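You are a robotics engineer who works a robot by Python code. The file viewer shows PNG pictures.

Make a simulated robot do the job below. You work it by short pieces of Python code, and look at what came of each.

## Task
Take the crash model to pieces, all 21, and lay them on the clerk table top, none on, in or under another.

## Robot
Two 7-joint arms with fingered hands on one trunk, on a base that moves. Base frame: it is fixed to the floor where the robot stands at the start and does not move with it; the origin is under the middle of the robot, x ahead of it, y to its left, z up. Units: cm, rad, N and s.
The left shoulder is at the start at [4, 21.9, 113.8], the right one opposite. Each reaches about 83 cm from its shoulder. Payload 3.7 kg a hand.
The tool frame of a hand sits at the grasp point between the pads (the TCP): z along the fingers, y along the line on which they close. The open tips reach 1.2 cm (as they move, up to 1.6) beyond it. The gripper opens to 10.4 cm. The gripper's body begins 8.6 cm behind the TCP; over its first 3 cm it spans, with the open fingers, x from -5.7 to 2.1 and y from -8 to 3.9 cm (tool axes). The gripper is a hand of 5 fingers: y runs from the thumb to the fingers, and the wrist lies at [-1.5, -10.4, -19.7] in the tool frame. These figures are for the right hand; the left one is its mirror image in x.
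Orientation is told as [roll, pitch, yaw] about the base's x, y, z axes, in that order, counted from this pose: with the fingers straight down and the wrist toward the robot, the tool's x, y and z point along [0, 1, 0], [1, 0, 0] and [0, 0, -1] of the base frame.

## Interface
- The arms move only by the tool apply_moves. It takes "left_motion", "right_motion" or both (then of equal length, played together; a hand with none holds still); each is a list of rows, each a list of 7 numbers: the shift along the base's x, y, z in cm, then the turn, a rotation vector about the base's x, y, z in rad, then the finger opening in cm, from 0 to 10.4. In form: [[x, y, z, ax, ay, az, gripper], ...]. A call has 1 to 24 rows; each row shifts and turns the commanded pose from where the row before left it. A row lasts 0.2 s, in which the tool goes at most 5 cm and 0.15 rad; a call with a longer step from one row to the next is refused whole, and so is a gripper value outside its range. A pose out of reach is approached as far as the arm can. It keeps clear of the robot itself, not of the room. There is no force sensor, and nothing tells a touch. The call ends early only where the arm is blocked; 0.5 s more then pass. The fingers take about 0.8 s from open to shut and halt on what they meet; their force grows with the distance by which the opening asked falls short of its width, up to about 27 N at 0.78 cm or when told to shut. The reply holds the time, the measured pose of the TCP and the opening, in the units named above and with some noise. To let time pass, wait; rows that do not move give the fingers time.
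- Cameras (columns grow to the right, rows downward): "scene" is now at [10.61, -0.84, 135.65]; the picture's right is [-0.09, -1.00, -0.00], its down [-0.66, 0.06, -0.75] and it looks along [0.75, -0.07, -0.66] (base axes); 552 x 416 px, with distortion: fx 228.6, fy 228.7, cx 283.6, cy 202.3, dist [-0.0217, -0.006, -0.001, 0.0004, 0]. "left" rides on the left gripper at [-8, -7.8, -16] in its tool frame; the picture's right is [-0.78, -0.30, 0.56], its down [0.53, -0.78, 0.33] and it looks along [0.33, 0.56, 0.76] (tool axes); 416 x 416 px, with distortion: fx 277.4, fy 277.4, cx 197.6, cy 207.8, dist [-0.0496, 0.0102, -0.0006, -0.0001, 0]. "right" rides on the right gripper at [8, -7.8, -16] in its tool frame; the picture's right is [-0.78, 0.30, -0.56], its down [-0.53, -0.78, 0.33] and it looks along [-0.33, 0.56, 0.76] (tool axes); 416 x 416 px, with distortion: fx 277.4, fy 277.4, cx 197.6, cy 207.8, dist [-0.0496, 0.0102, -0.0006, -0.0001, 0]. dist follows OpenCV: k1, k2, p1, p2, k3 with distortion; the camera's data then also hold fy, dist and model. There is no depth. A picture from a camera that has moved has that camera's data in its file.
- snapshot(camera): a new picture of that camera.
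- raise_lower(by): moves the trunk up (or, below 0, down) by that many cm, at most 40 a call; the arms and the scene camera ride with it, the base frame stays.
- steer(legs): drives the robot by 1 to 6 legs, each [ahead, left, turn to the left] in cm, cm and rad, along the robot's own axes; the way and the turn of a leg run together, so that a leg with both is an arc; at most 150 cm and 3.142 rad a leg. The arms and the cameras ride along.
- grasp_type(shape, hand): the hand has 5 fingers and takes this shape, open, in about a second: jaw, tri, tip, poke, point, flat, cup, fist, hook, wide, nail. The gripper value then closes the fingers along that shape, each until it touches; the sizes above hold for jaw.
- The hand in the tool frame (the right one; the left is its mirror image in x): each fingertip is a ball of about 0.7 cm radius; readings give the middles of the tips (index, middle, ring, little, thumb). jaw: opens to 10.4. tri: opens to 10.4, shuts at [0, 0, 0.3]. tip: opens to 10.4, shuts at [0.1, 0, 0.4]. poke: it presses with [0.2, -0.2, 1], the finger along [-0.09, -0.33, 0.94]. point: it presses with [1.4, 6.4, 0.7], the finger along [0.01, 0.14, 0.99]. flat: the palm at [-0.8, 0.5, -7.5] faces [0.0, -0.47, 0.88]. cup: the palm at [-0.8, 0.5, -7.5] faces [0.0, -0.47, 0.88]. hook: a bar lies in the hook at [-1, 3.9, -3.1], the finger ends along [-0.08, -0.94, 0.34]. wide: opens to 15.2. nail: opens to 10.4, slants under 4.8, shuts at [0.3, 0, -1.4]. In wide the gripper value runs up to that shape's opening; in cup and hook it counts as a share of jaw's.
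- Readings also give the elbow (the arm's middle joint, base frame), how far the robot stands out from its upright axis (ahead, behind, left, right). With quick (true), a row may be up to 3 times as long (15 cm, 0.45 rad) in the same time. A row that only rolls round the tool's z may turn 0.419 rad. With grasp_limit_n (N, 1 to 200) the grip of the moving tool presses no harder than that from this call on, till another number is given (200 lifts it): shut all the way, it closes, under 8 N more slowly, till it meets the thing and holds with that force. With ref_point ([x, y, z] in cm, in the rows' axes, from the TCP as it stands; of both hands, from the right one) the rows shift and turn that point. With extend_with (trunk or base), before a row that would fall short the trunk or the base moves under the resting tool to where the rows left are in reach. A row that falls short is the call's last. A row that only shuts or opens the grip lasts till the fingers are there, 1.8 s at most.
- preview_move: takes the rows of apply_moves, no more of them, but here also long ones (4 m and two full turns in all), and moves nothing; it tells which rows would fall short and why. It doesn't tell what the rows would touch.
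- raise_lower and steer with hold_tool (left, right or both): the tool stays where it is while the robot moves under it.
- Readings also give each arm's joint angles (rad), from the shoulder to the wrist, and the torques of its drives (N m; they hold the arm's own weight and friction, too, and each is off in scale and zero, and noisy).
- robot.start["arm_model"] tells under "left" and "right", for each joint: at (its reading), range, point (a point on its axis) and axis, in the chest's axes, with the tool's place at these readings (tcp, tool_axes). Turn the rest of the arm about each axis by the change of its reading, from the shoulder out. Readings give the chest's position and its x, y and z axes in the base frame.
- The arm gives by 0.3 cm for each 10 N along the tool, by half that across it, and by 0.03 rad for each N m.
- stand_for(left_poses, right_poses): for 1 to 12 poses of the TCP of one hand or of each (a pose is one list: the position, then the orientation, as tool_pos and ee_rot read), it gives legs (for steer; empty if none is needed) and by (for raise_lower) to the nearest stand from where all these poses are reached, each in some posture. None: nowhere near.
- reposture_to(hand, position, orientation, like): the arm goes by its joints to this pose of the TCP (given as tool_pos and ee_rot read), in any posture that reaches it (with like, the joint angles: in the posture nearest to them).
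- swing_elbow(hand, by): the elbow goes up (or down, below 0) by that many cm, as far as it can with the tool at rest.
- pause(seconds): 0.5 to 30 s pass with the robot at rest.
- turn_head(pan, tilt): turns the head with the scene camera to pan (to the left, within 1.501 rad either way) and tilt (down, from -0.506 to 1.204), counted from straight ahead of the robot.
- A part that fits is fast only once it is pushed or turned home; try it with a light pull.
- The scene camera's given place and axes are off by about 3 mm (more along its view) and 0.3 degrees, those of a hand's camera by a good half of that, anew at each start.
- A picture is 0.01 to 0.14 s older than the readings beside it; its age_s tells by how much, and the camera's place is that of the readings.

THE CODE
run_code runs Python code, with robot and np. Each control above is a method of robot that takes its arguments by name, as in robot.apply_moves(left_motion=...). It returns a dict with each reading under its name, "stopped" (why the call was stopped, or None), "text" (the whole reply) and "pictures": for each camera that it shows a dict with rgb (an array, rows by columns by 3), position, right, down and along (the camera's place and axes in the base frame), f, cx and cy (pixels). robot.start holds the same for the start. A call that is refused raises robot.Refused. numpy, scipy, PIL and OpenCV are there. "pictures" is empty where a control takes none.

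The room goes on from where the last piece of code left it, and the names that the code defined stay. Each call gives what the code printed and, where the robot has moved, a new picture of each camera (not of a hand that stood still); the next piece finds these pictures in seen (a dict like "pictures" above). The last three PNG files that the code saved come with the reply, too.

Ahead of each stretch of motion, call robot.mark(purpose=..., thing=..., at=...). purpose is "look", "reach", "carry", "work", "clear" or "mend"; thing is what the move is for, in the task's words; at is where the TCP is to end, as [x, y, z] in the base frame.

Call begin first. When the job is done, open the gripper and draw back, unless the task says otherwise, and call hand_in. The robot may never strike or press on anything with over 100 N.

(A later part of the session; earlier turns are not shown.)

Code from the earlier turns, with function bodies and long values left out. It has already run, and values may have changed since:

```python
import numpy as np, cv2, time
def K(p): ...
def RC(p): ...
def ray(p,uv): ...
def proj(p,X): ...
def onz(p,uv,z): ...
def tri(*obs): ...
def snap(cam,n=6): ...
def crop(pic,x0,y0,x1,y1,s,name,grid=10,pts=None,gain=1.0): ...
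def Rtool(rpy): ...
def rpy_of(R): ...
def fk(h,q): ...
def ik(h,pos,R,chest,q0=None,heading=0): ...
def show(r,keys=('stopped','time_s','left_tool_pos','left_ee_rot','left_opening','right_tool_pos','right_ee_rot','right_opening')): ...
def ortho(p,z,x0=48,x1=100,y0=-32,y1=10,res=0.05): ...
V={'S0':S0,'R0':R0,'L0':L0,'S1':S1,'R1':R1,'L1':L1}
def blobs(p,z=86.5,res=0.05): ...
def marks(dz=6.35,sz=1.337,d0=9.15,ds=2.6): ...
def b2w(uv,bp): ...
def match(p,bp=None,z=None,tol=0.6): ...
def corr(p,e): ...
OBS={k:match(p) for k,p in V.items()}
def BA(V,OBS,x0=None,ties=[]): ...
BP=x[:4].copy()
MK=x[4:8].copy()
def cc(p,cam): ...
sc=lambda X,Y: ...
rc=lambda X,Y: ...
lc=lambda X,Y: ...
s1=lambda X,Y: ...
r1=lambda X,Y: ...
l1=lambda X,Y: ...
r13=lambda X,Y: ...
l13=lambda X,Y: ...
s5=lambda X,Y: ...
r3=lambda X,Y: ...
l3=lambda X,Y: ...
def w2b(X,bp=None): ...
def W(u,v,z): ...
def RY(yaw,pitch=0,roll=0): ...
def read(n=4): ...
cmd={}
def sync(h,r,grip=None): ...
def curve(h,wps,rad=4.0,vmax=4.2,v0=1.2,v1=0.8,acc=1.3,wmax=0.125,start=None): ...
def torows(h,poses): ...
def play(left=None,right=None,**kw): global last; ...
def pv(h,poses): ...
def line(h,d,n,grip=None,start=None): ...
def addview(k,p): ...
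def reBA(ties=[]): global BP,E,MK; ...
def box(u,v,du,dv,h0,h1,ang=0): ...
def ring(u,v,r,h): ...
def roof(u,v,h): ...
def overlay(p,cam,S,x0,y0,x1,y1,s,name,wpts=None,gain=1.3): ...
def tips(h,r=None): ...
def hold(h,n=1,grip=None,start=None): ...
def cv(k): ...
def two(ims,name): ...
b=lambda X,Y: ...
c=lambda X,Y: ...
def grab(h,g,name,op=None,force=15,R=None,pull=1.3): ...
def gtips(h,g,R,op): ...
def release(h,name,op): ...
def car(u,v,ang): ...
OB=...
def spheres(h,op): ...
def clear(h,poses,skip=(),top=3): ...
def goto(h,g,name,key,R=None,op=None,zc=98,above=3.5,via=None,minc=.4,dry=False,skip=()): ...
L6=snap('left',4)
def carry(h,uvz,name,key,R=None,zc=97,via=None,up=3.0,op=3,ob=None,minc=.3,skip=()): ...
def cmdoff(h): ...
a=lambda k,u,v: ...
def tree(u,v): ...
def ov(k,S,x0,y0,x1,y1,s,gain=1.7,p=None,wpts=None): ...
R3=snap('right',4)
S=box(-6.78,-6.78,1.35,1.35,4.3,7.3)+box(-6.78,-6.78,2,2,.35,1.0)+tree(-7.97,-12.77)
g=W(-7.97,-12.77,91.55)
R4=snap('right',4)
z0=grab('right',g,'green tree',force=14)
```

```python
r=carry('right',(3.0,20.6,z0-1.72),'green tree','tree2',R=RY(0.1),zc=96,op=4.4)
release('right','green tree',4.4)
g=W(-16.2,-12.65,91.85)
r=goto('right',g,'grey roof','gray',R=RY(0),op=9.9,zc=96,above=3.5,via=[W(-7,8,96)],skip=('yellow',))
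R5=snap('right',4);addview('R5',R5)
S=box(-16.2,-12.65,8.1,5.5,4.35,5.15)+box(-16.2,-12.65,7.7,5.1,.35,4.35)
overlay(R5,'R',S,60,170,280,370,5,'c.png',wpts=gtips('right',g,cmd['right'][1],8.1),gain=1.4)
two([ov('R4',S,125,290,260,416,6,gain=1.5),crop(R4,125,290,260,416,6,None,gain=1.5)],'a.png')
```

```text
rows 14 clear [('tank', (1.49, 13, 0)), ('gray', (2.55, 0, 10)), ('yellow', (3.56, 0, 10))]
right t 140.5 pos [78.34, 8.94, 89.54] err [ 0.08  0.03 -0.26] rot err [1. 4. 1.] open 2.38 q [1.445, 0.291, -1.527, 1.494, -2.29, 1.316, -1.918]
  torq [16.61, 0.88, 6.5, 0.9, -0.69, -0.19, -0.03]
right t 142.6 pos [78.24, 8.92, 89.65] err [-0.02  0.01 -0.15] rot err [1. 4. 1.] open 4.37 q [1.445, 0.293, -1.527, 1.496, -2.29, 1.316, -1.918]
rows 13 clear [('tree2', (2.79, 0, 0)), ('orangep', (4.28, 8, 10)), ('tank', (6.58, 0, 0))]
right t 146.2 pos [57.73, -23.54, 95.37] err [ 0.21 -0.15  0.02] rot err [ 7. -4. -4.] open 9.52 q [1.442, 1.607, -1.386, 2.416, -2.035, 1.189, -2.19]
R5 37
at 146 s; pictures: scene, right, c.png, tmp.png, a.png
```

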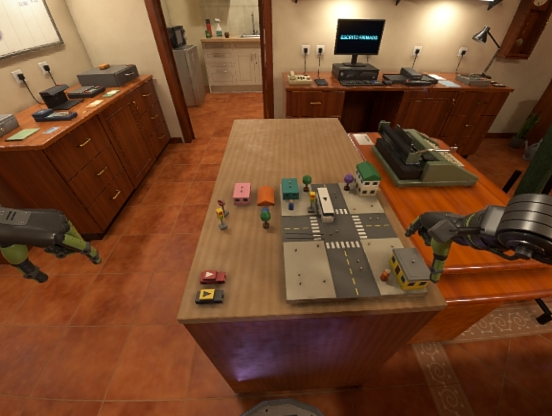

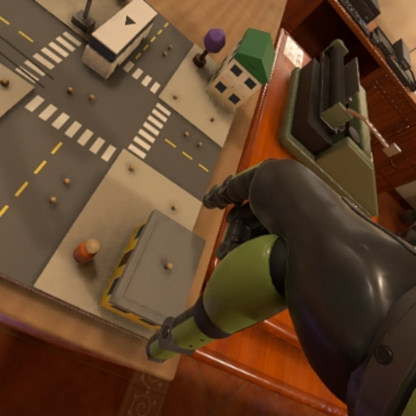

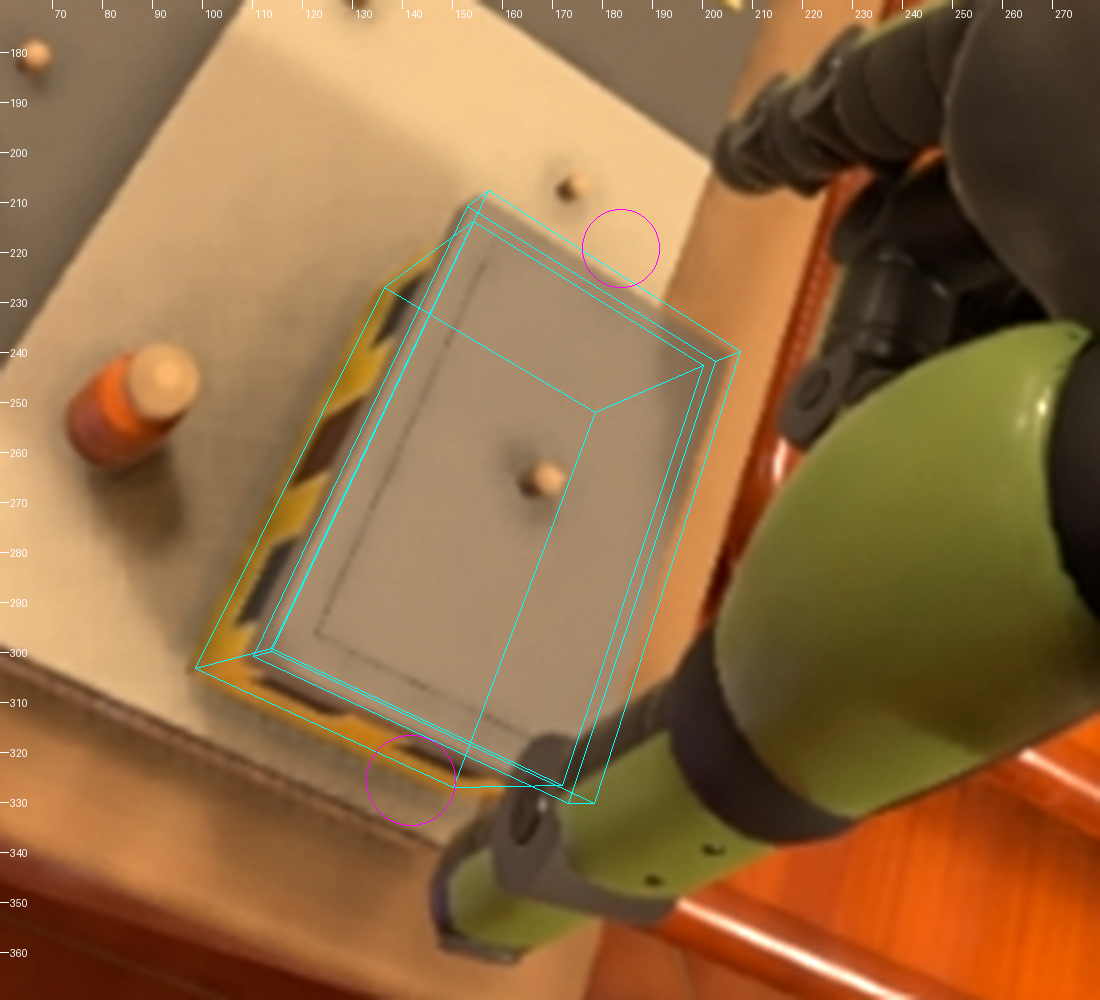

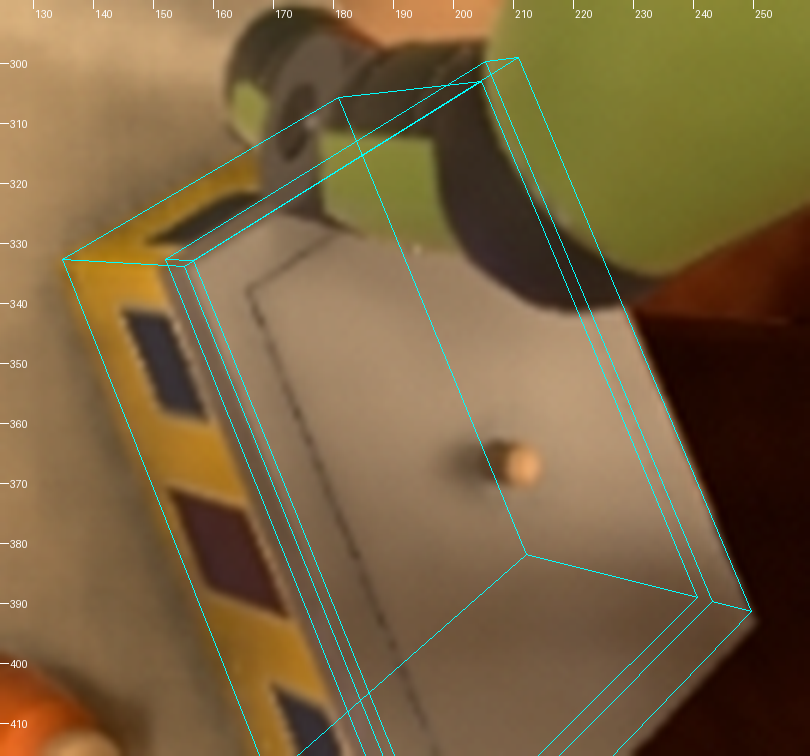

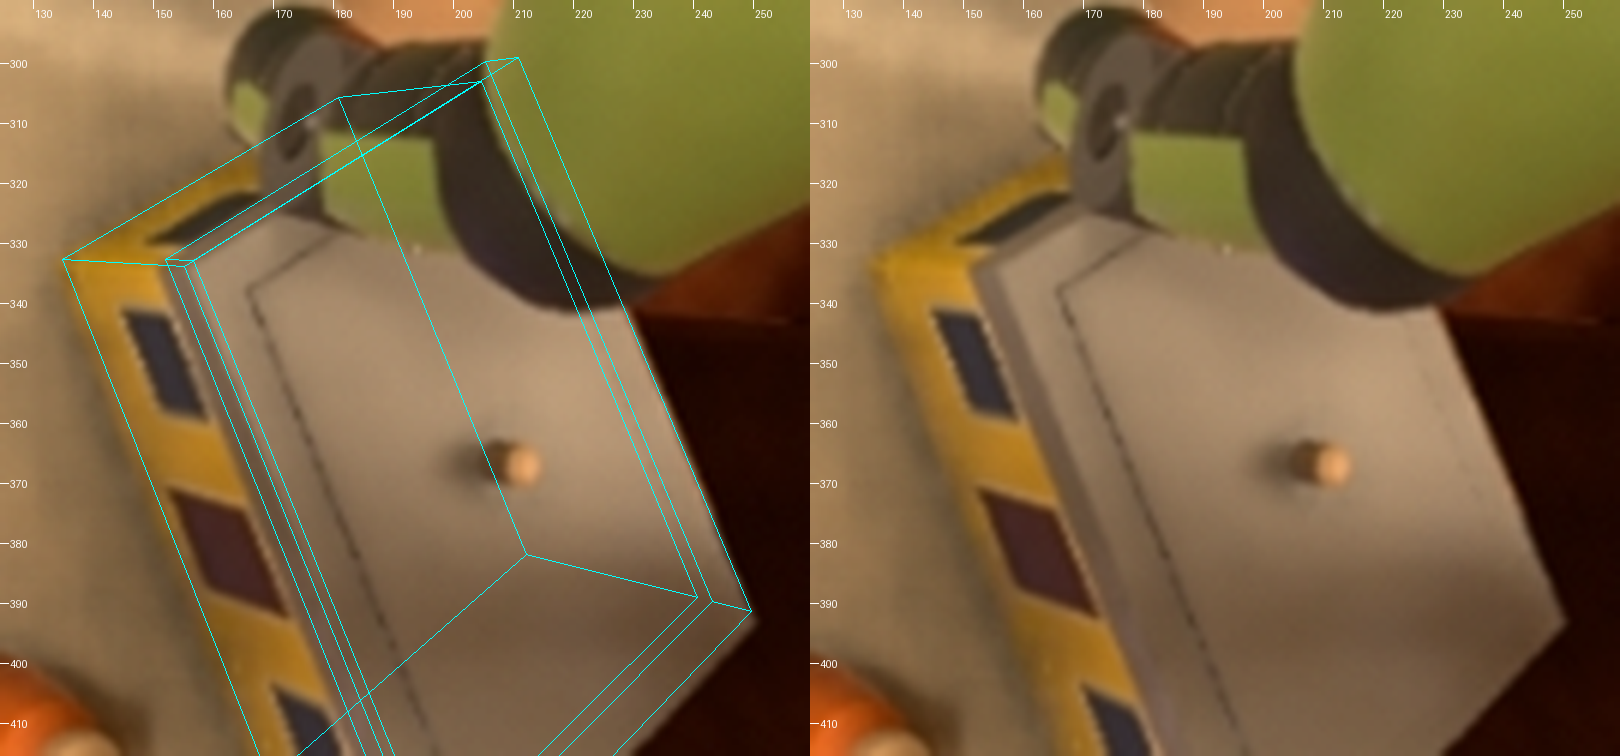

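```python
z0=grab('right',W(-16.35,-12.6,91.75),'grey roof',op=9.7,force=16)
```

```text
right t 147.2 pos [57.32, -23.35, 91.74] err [-0.05 -0.01 -0.01] rot err [ 9. -4. -4.] open 9.33 q [1.354, 1.611, -1.456, 2.423, -2.178, 1.098, -2.126]
right t 148.9 pos [57.31, -23.34, 91.72] err [-0.06 -0.   -0.03] rot err [ 7. -4. -4.] open 7.88 q [1.353, 1.609, -1.456, 2.424, -2.18, 1.098, -2.124]
  tips [0.0, 4.75, 0.51] [-0.02, -4.19, 0.39] [4.95, 2.73, 5.29, 0.7, -0.55, -0.41, -0.02]
right t 149.9 pos [57.32, -23.33, 93.2] err [-0.05  0.01  0.15] rot err [ 7. -4. -4.] open 7.75 q [1.377, 1.614, -1.421, 2.429, -2.126, 1.133, -2.147]
  tips [0.0, 4.91, 0.33] [-0.02, -4.19, 0.39] [5.12, 2.13, 5.63, 0.2, -0.53, -0.33, -0.08]
at 150 s; pictures: scene, right, a.png
```

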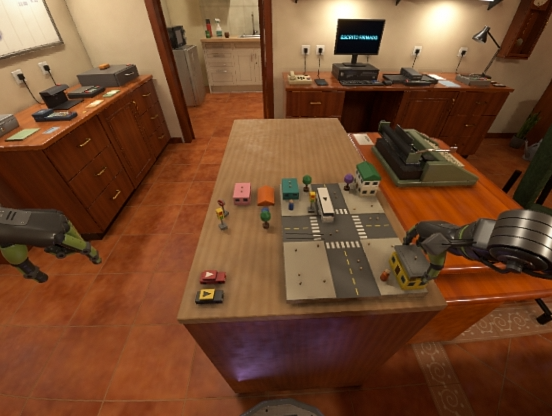

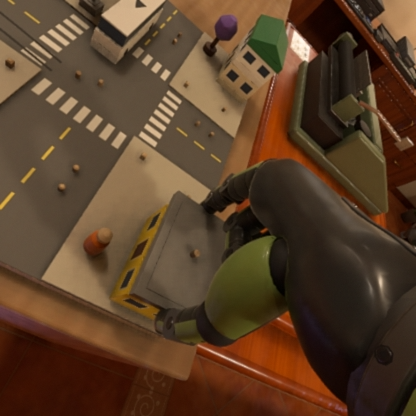

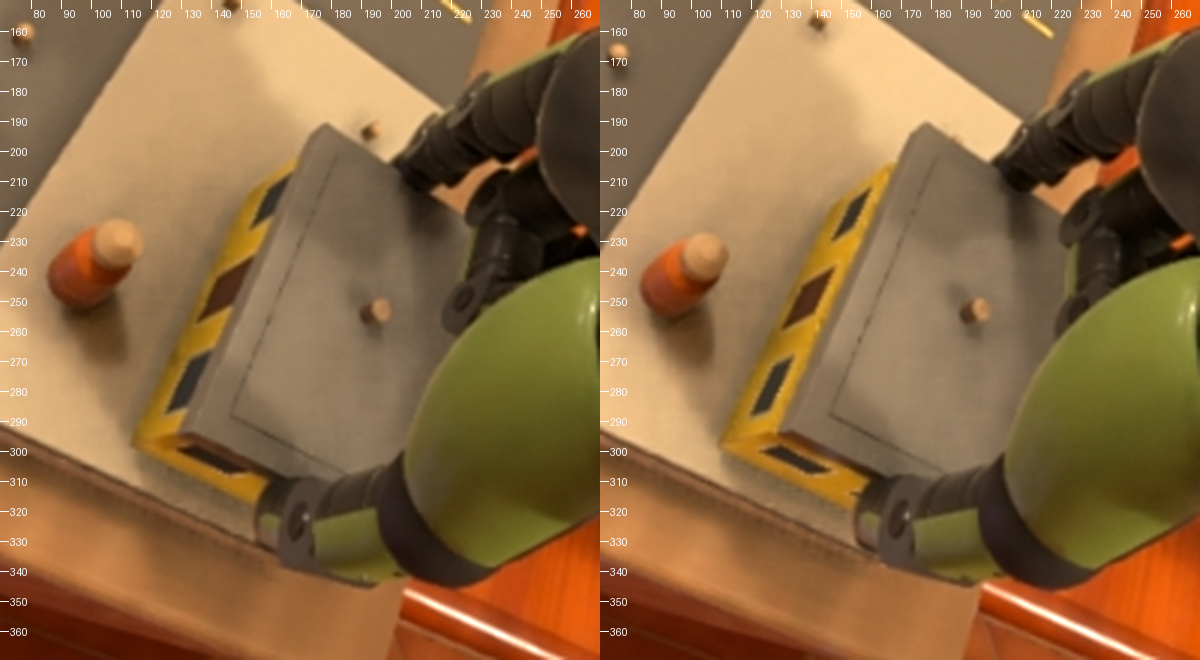

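```python
r=carry('right',(-5.4,34.0,86.38),'grey roof','gray',R=RY(0.0),zc=95,op=9.2,via=[W(-10,12,95)])
release('right','grey roof',9.2)
g=W(-16.3,-12.62,90.1)
r=goto('right',g,'yellow house','yellow',R=RY(0),op=9.6,zc=95,above=3.8,via=[W(-10,12,95)])
R6=snap('right',4);addview('R6',R6)
S=box(-16.25,-12.65,7.7,5.1,.35,4.3)
overlay(R6,'R',S,60,170,280,370,4,'c.png',wpts=gtips('right',g,cmd['right'][1],7.7),gain=1.4)
```

```text
rows 17 clear [('red', (0.9, 16, 12)), ('tl2', (1.53, 14, 4)), ('yellow', (2.92, 0, 0))]
right t 154.3 pos [70.48, 22.8, 86.51] err [-0.02  0.1   0.13] rot err [ 5. -1. -5.] open 7.74 q [1.421, -0.099, -1.637, 1.389, -2.358, 1.489, -1.539]
  torq [15.36, -0.25, 5.96, 1.11, -0.75, 0.08, -0.03]
right t 155.6 pos [70.47, 22.82, 86.53] err [-0.03  0.12  0.15] rot err [ 5. -1. -5.] open 9.27 q [1.421, -0.101, -1.637, 1.388, -2.358, 1.489, -1.541]
rows 16 clear [('tl2', (1.62, 0, 1)), ('red', (3.29, 0, 10)), ('gray', (3.86, 0, 0))]
right t 159.9 pos [57.36, -23.41, 94.03] err [-0.06 -0.05  0.13] rot err [ 7. -1. -5.] open 9.59 q [1.442, 1.611, -1.442, 2.424, -2.086, 1.161, -2.168]
R6 37
at 160 s; pictures: scene, right, b.png, c.png
```

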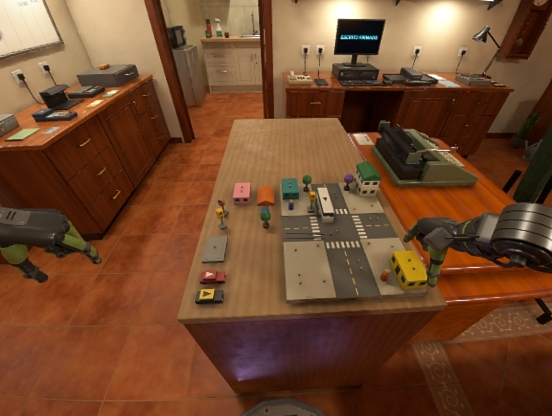

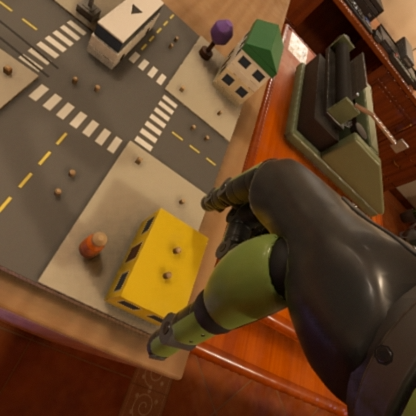

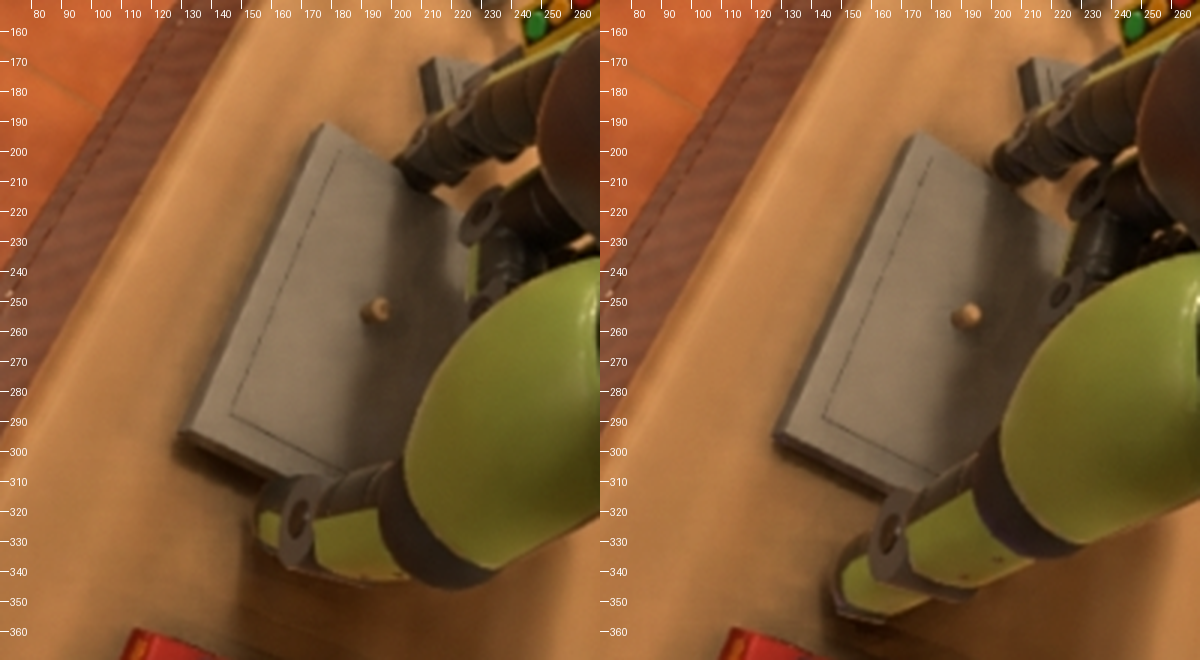

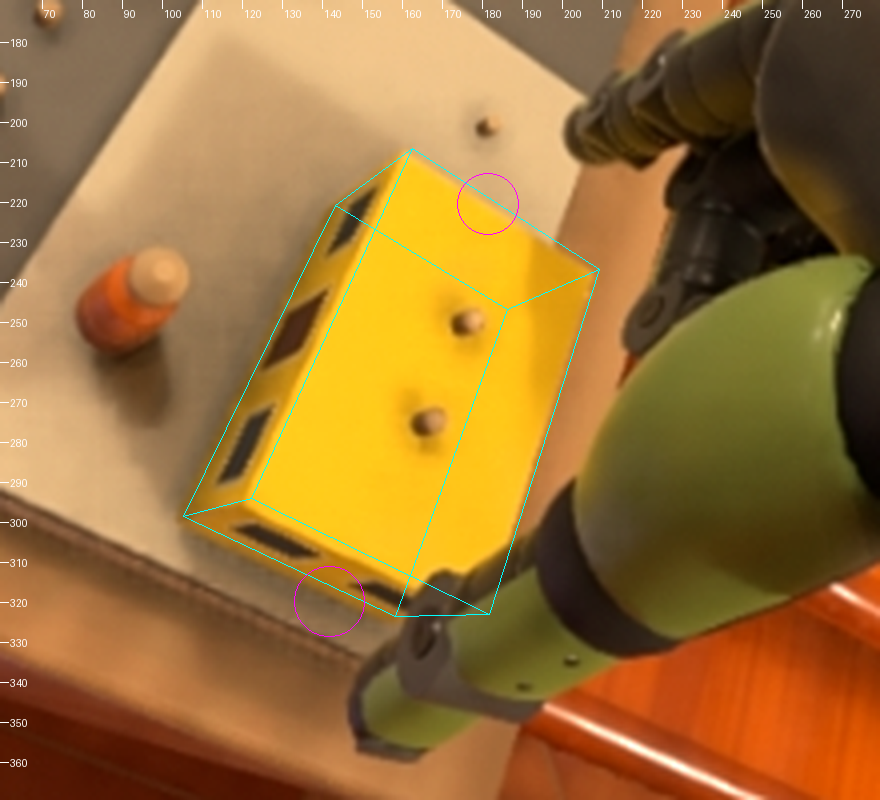

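```python
z0=grab('right',W(-16.4,-12.6,90.25),'yellow house',force=20)
```

```text
right t 160.8 pos [57.19, -23.27, 90.28] err [-0.13  0.07  0.03] rot err [ 7. -1. -5.] open 9.59 q [1.349, 1.602, -1.513, 2.419, -2.238, 1.072, -2.096]
right t 162.7 pos [57.61, -23.38, 90.38] err [ 0.29 -0.04  0.13] rot err [ 5. -7. -3.] open 8.05 q [1.351, 1.604, -1.51, 2.417, -2.239, 1.068, -2.098]
  tips [-0.04, 4.77, 0.58] [0.02, -4.23, 0.32] [3.18, 2.37, 3.47, 1.76, 0.37, 0.26, -0.19]
right t 164.0 pos [57.34, -23.3, 91.44] err [ 0.02  0.04 -0.11] rot err [ 4. -1. -4.] open 8.14 q [1.37, 1.607, -1.482, 2.428, -2.189, 1.101, -2.119]
  tips [0.08, 4.66, 0.58] [-0.02, -4.29, 0.3] [5.53, 1.93, 5.55, 0.33, -0.57, -0.39, -0.04]
at 164 s; pictures: scene, right, a.png
```

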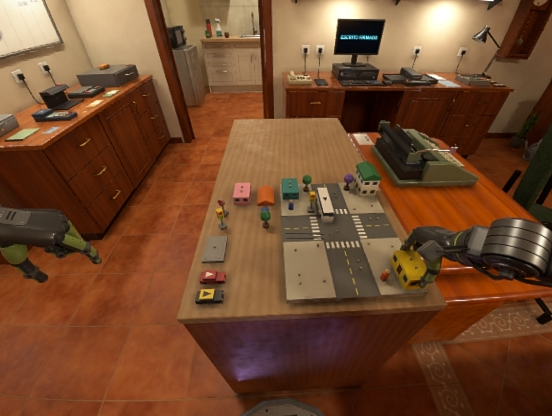

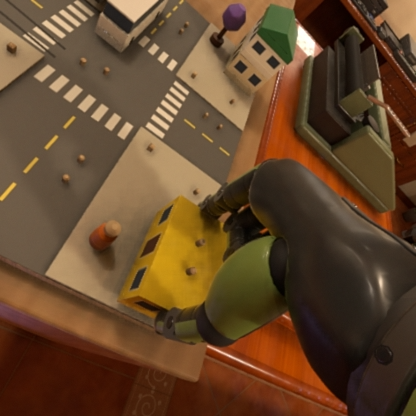

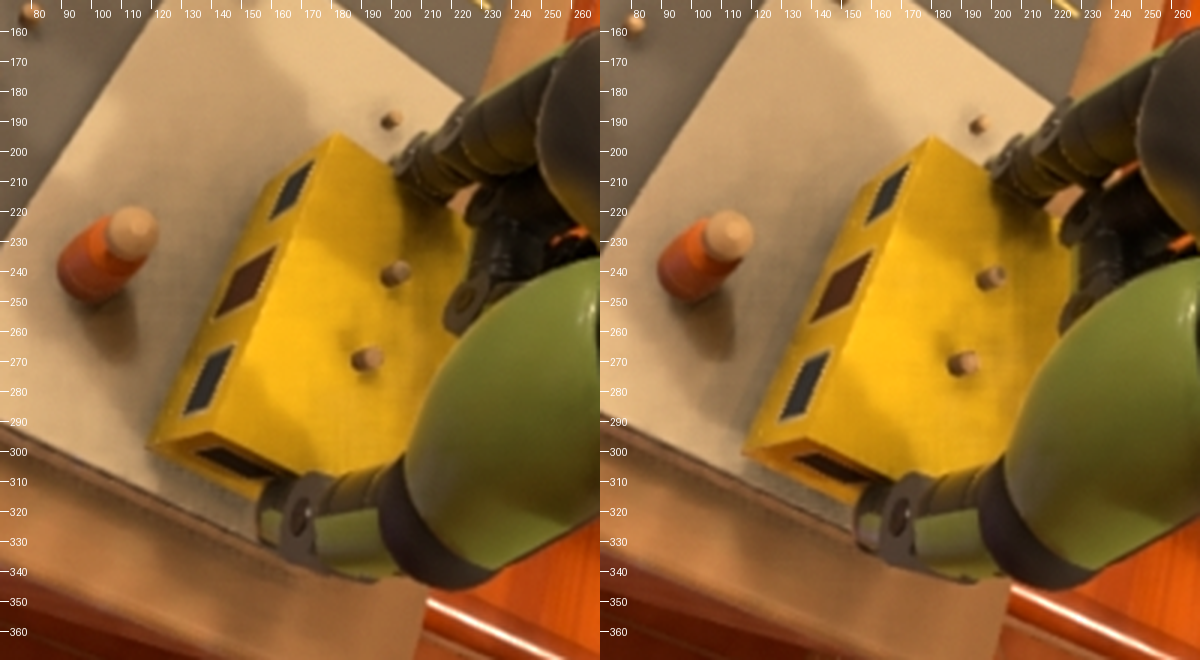

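```python
z0=90.3
r=carry('right',(-5.6,27.2,88.58),'yellow house','yellow',R=RY(0.0),zc=95.5,op=9.4,via=[W(-10,12,95.5)])
release('right','yellow house',9.4)
g=W(-16.97,-7.0,89.1)
r=goto('right',g,'orange figure','orangep',R=RY(0.15),op=3.4,zc=95,above=4,via=[W(-11,12,95)])
R7=snap('right',4);addview('R7',R7)
def person(u,v): return ring(u,v,.75,.35)+ring(u,v,.75,2.8)+ring(u,v,.55,3.55)
overlay(R7,'R',person(-16.97,-7.0),100,210,240,330,7,'c.png',wpts=gtips('right',g,cmd['right'][1],1.5),gain=1.4)
```

```text
rows 15 clear [('red', (2.75, 14, 10)), ('gray', (3.73, 14, 0)), ('tree2', (4.02, 14, 39))]
right t 167.3 pos [70.1, 16.11, 88.54] err [ 0.12  0.2  -0.04] rot err [ 5. -4. -1.] open 8.14 q [1.452, 0.117, -1.611, 1.644, -2.342, 1.532, -1.534]
  torq [13.8, 0.49, 5.17, 0.78, -0.6, 0.04, -0.04]
right t 169.2 pos [69.87, 15.84, 88.51] err [-0.11 -0.07 -0.07] rot err [ 5. -1. -1.] open 9.35 q [1.452, 0.122, -1.613, 1.651, -2.34, 1.534, -1.532]
rows 13 clear [('yellow', (3.45, 0, 0)), ('tree2', (4.14, 1, 0)), ('tl2', (5.07, 0, 0))]
right t 172.8 pos [56.94, -17.75, 92.94] err [-0.07 -0.04 -0.16] rot err [3. 1. 0.] open 3.27 q [1.443, 1.482, -1.484, 2.489, -2.143, 1.173, -2.126]
R7 38
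at 173 s; pictures: scene, right, b.png, c.png
```

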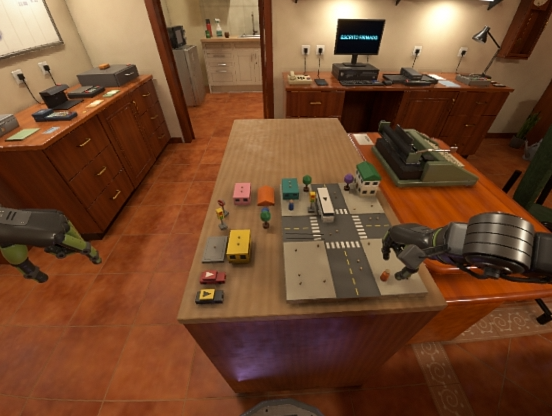

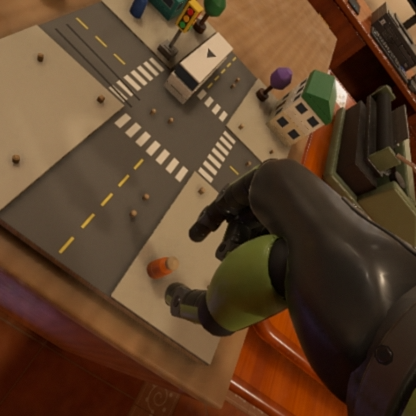

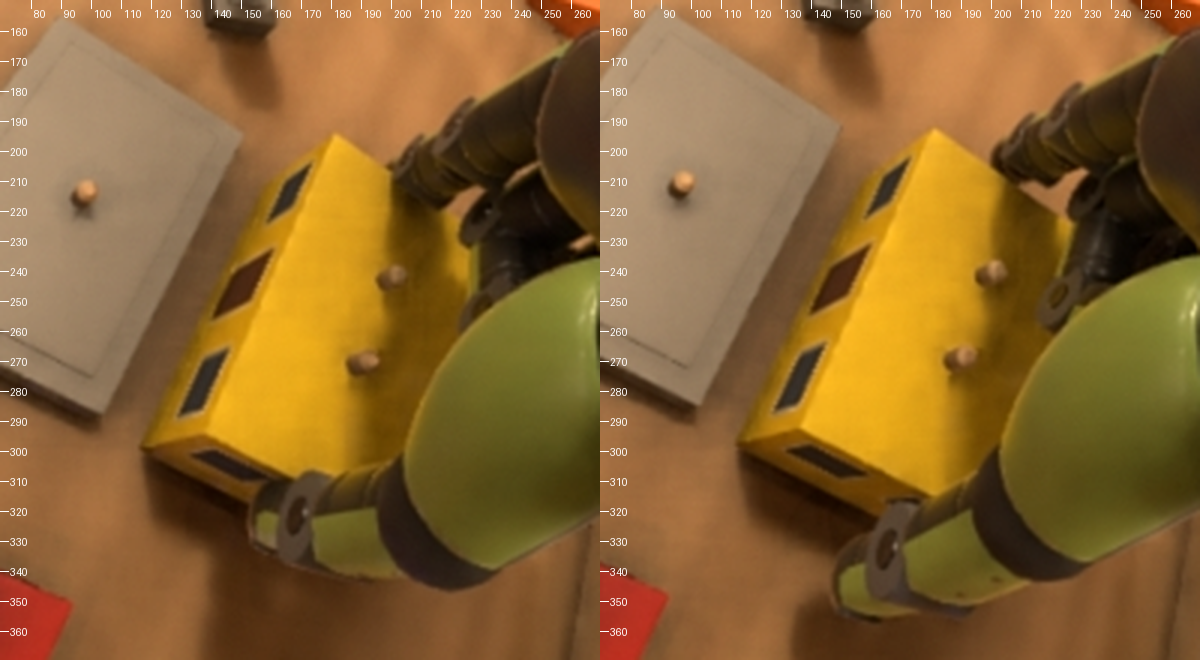

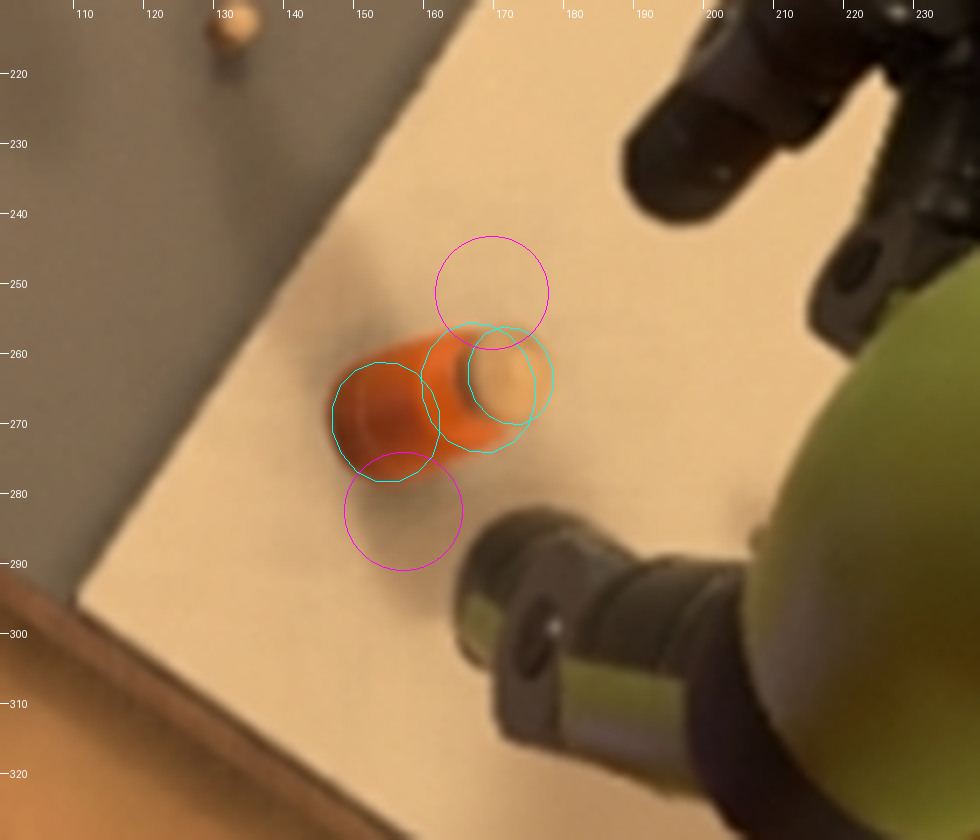

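```python
z0=grab('right',W(-16.95,-7.0,89.1),'orange figure',force=10)
```

```text
right t 173.8 pos [57.11, -17.59, 89.06] err [ 0.08  0.13 -0.04] rot err [3. 1. 1.] open 3.27 q [1.337, 1.461, -1.552, 2.47, -2.316, 1.094, -2.059]
right t 175.7 pos [57.16, -17.6, 89.1] err [0.13 0.12 0.  ] rot err [3. 1. 0.] open 1.14 q [1.337, 1.463, -1.552, 2.47, -2.316, 1.096, -2.059]
  tips [-0.01, 1.34, 0.46] [0.01, -1.16, 0.32] [5.6, 2.42, 4.91, 1.07, -0.49, -0.16, -0.02]
right t 176.8 pos [56.98, -17.66, 90.28] err [-0.05  0.06 -0.12] rot err [1. 1. 0.] open 1.13 q [1.363, 1.471, -1.524, 2.478, -2.262, 1.119, -2.084]
  tips [-0.01, 1.34, 0.46] [0.01, -1.16, 0.32] [6.09, 1.67, 5.35, 0.88, -0.47, -0.3, -0.06]
at 177 s; pictures: scene, right, a.png
```

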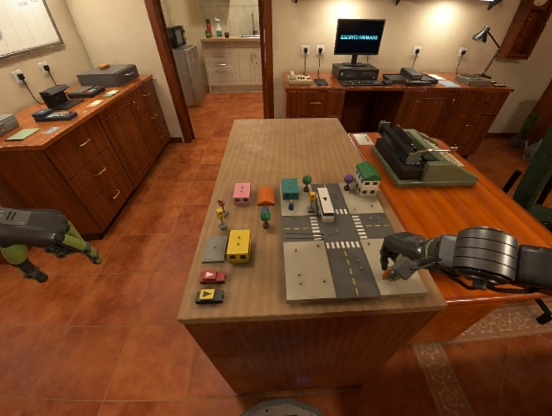

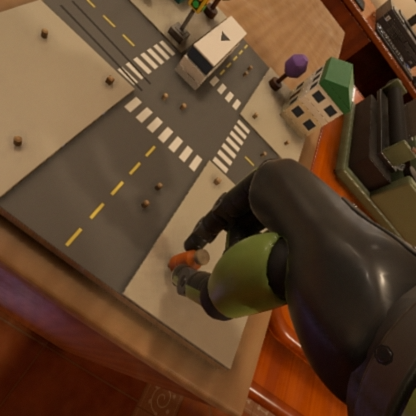

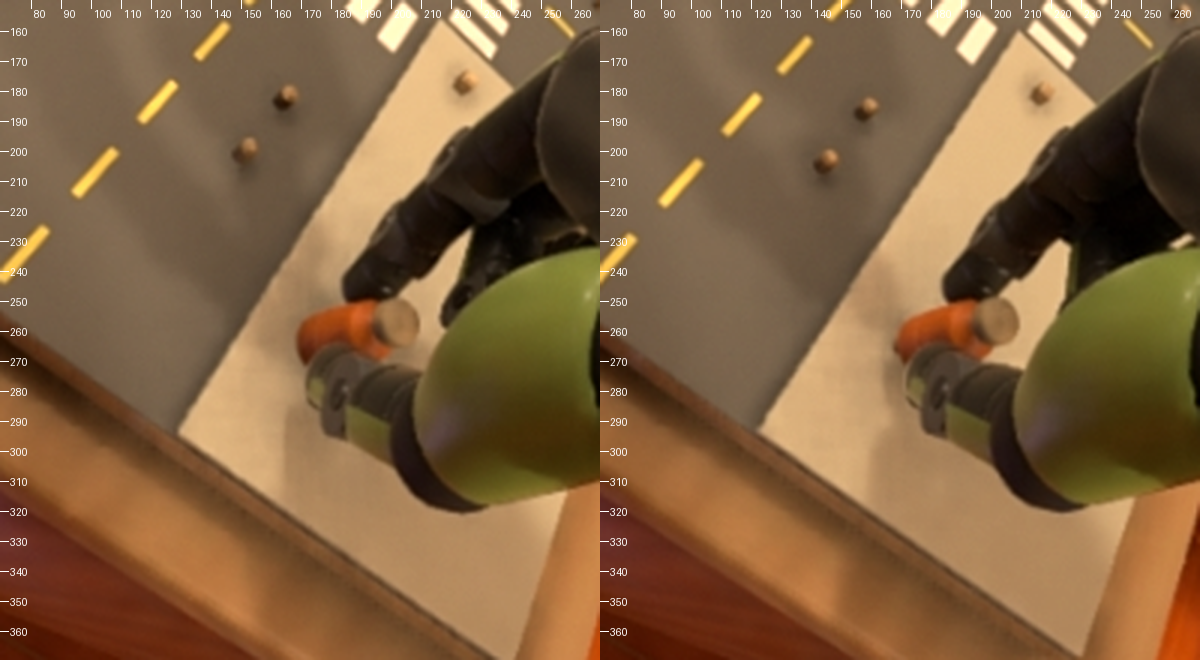

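```python
r=carry('right',(7.5,27.3,z0-1.75),'orange figure','orangep',R=RY(0.1),zc=96.5,op=3.0,via=[W(-6,14,96.5)])
release('right','orange figure',3.0)
g=W(16.88,-6.97,91.55)
for yaw in (0,0.2,-0.3,-.6):
    try: goto('right',g,'purple tree','purple',R=RY(yaw),op=4.6,zc=98,above=4.5,dry=True)
    except RuntimeError as e: print(yaw,e)
```

```text
rows 17 clear [('pink', (1.25, 16, 3)), ('tree2', (2.7, 16, 45)), ('oroof', (2.99, 16, 39))]
right t 181.3 pos [83.0, 15.51, 87.3] err [-0.07  0.11 -0.05] rot err [ 2.  3. -2.] open 1.23 q [1.44, 0.016, -1.581, 1.059, -2.257, 1.171, -2.005]
  torq [18.09, 0.22, 5.26, 0.63, -0.53, -0.21, -0.1]
right t 182.6 pos [83.03, 15.48, 87.31] err [-0.04  0.08 -0.04] rot err [ 2.  4. -2.] open 3.17 q [1.44, 0.016, -1.58, 1.059, -2.255, 1.171, -2.005]
rows 14 clear [('green', (-0.95, 16, 49)), ('cream2', (0.36, 16, 39)), ('cream1', (2.26, 16, 10))]
rows 14 clear [('green', (-0.95, 16, 49)), ('cream2', (0.66, 16, 37)), ('cream1', (1.65, 16, 10))]
rows 14 clear [('green', (-0.95, 16, 39)), ('cream2', (0.3, 16, 39)), ('cream1', (1.54, 16, 0))]
rows 15 clear [('green', (-0.95, 17, 39)), ('cream2', (0.01, 17, 29)), ('cream1', (0.78, 17, 0))]
at 183 s; pictures: scene, right, b.png
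```

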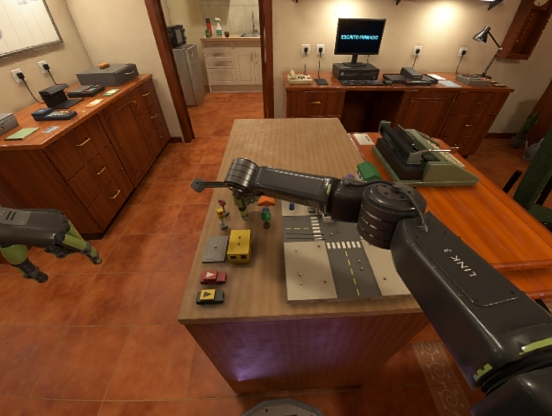

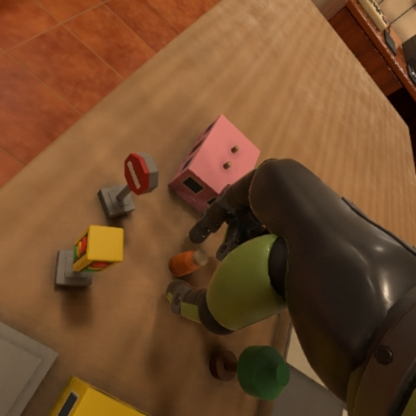

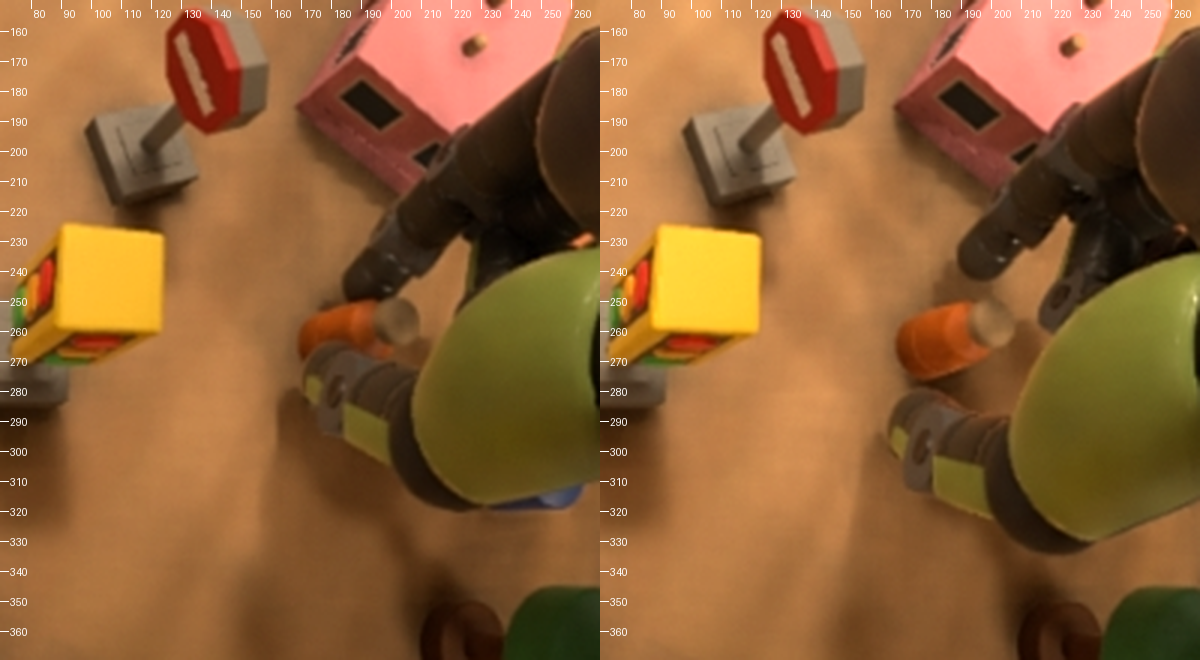

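```python
reBA();YB=BP[3]
def roof(u,v,h):
    S=box(u,v,8.1,5.5,h,h+.7)+[[(u-4.05,v,h+2.3),(u+4.05,v,h+2.3)]]
    for a in (-4.05,4.05):
        for b in (-2.75,2.75): S.append([(u+a,v+b,h+.7),(u+a,v,h+2.3)])
    return S
S=box(16.15,-12.62,7.7,5.1,.35,3.7)+box(16.15,-12.62,7.7,5.1,3.7,7.05)+roof(16.15,-12.62,7.05)+tree(16.88,-6.97)
two([ov('R3',S,205,70,315,185,6,gain=1.3),ov('L6',S,25,95,145,200,6,gain=1.3)],'a.png')
two([crop(R3,205,70,315,185,6,None,gain=1.3),crop(L6,25,95,145,200,6,None,gain=1.3)],'b.png')
two([ov('R4',S,20,0,150,100,6,gain=1.2),crop(R4,20,0,150,100,6,None,gain=1.2)],'c.png')
import os;os.remove('tmp.png')
```

```text
[74.293, -11.508, 86.678, -0.047, 6.404, 1.349, 9.241, 2.605] [0.042, 0.04, 0.142, 0.001]
[[ 0.16  0.09  0.39 -0.03 -0.38  0.31]
 [ 0.04 -0.05 -0.42  0.18 -0.24 -0.01]
 [ 0.08  0.11 -0.    0.29 -0.13  0.09]]
rms 1.155828665725805 [-0.02 -0.02  0.  ]
at 183 s; pictures: a.png, b.png, c.png
```

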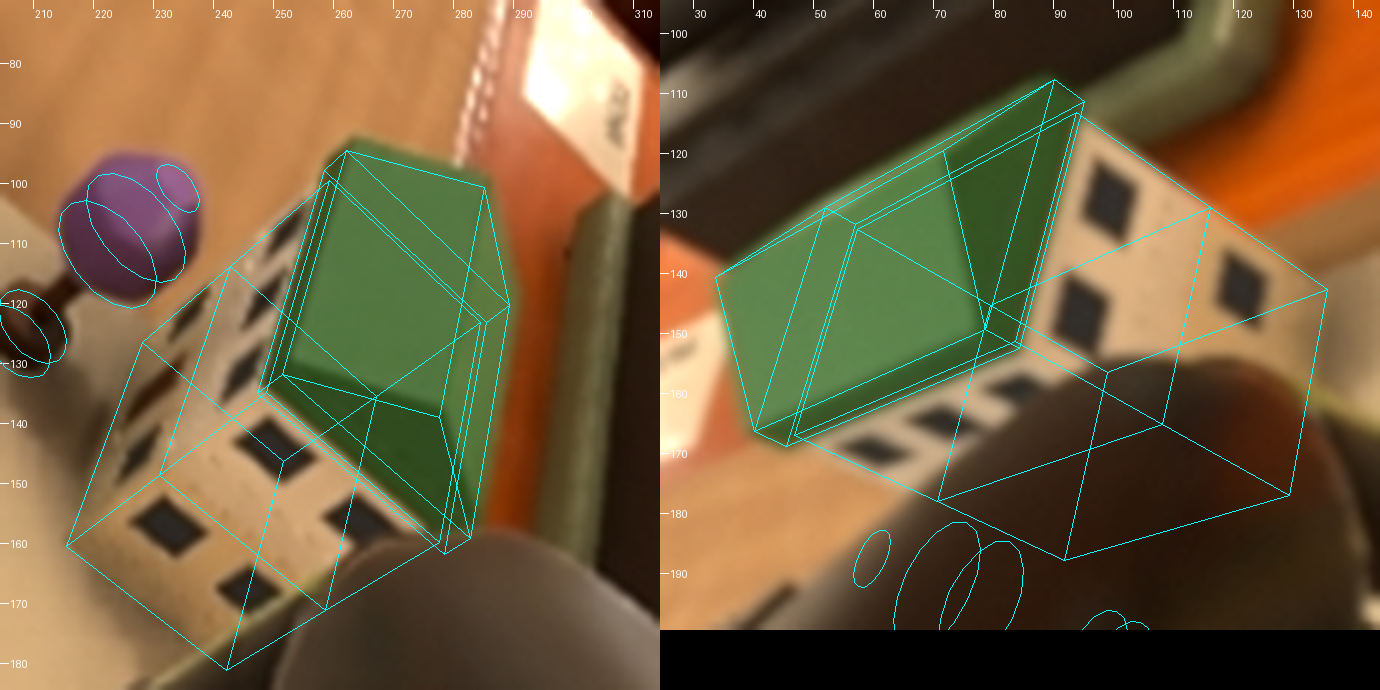

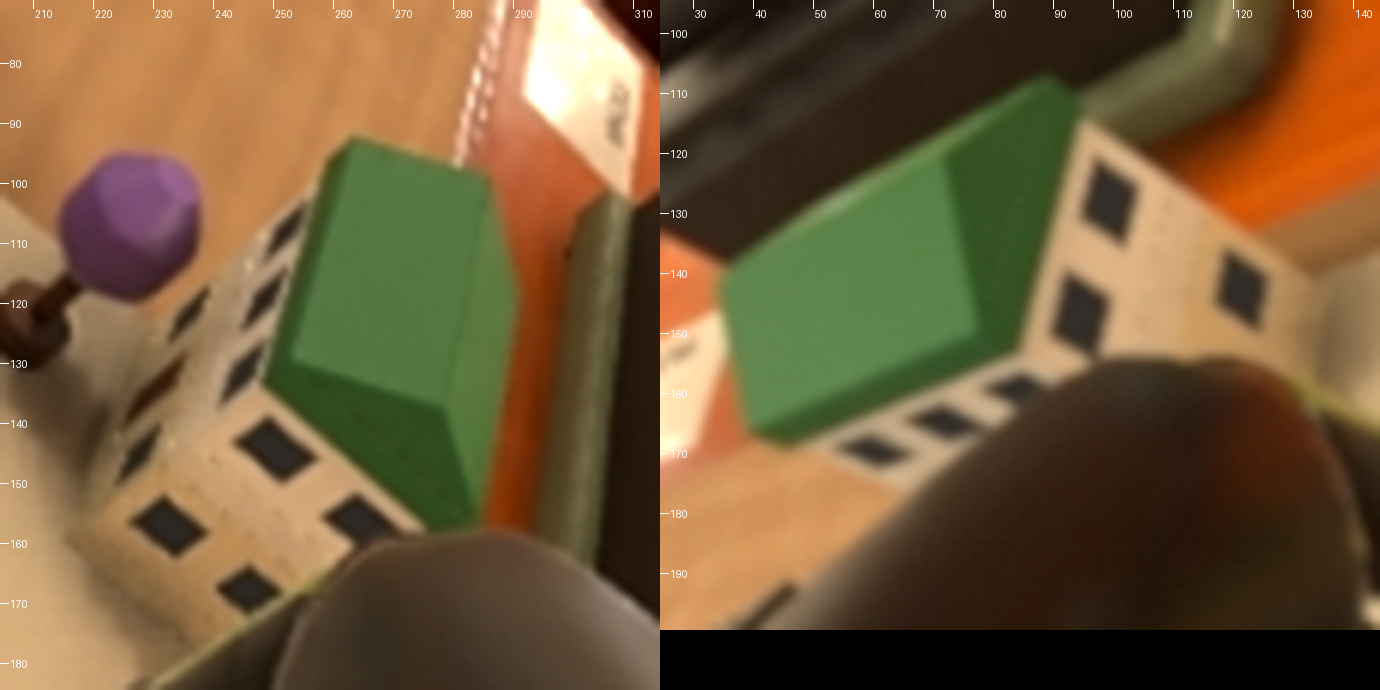

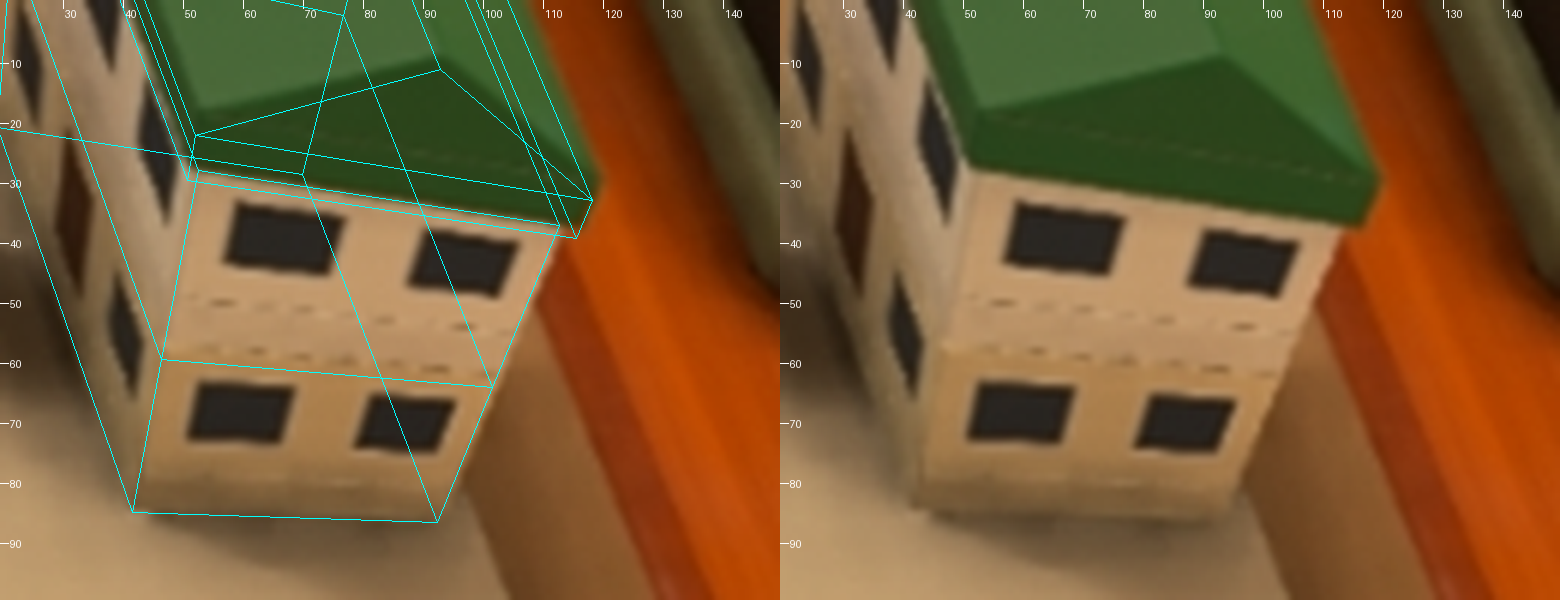

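```python
def boardoff(k):
    j,uv=OBS[k]
    if len(j)<4: return None
    q=cv(k);P=np.array([onz(q,t,BP[2]) for t in uv])[:,:2];M=b2w(marks(*MK),BP)[j,:2]
    return np.round(np.median(P-M,0),2),len(j)
for k in V: print(k,boardoff(k))
OB['green'][4]=96.2
g=W(16.2,-12.62,95.2)
r=goto('right',g,'green roof','green',R=RY(0),op=10.0,zc=100.5,above=4,skip=('cream2',))
R8=snap('right',4);addview('R8',R8);print(boardoff('R8'))
S=box(16.15,-12.62,7.7,5.1,.35,3.8)+box(16.15,-12.62,7.7,5.1,3.8,7.2)+roof(16.15,-12.62,7.2)+tree(16.88,-6.97)
overlay(R8,'R',S,50,170,280,370,5,'c.png',wpts=gtips('right',g,cmd['right'][1],8.1),gain=1.4)
```

```text
S0 (array([-0.04,  0.04]), 19)
R0 (array([ 0.01, -0.01]), 34)
L0 (array([-0.01,  0.11]), 28)
S1 (array([-0.01, -0.01]), 27)
R1 (array([-0.05,  0.04]), 36)
L1 (array([-0.06,  0.04]), 13)
L2 (array([ 0.01, -0.06]), 33)
S2 (array([0.01, 0.  ]), 24)
S3 (array([0., 0.]), 29)
L3 None
L4 (array([ 0.16, -0.03]), 33)
S4 (array([ 0.  , -0.01]), 22)
L5 (array([ 0.06, -0.11]), 18)
L7 (array([-0.03, -0.05]), 21)
L6 (array([-0.07,  0.11]), 21)
R2 (array([ 0.09, -0.05]), 32)
S7 (array([ 0.02, -0.  ]), 33)
R3 (array([0.03, 0.1 ]), 35)
R4 (array([ 0.01, -0.02]), 12)
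R5 (array([-0.2 , -0.06]), 37)
R6 (array([-0.2 , -0.05]), 37)
R7 (array([ 0.16, -0.01]), 38)
rows 16 clear [('orangep', (2.35, 0, 0)), ('pink', (3.25, 0, 0)), ('cream1', (3.97, 18, 0))]
right t 186.3 pos [89.97, -24.76, 99.21] err [0.09 0.11 0.01] rot err [ 3. -1. -0.] open 9.69 q [1.58, 0.667, -1.367, 0.915, -1.88, 1.117, -2.833]
R8 2
None
at 186 s; pictures: scene, right, c.png
```

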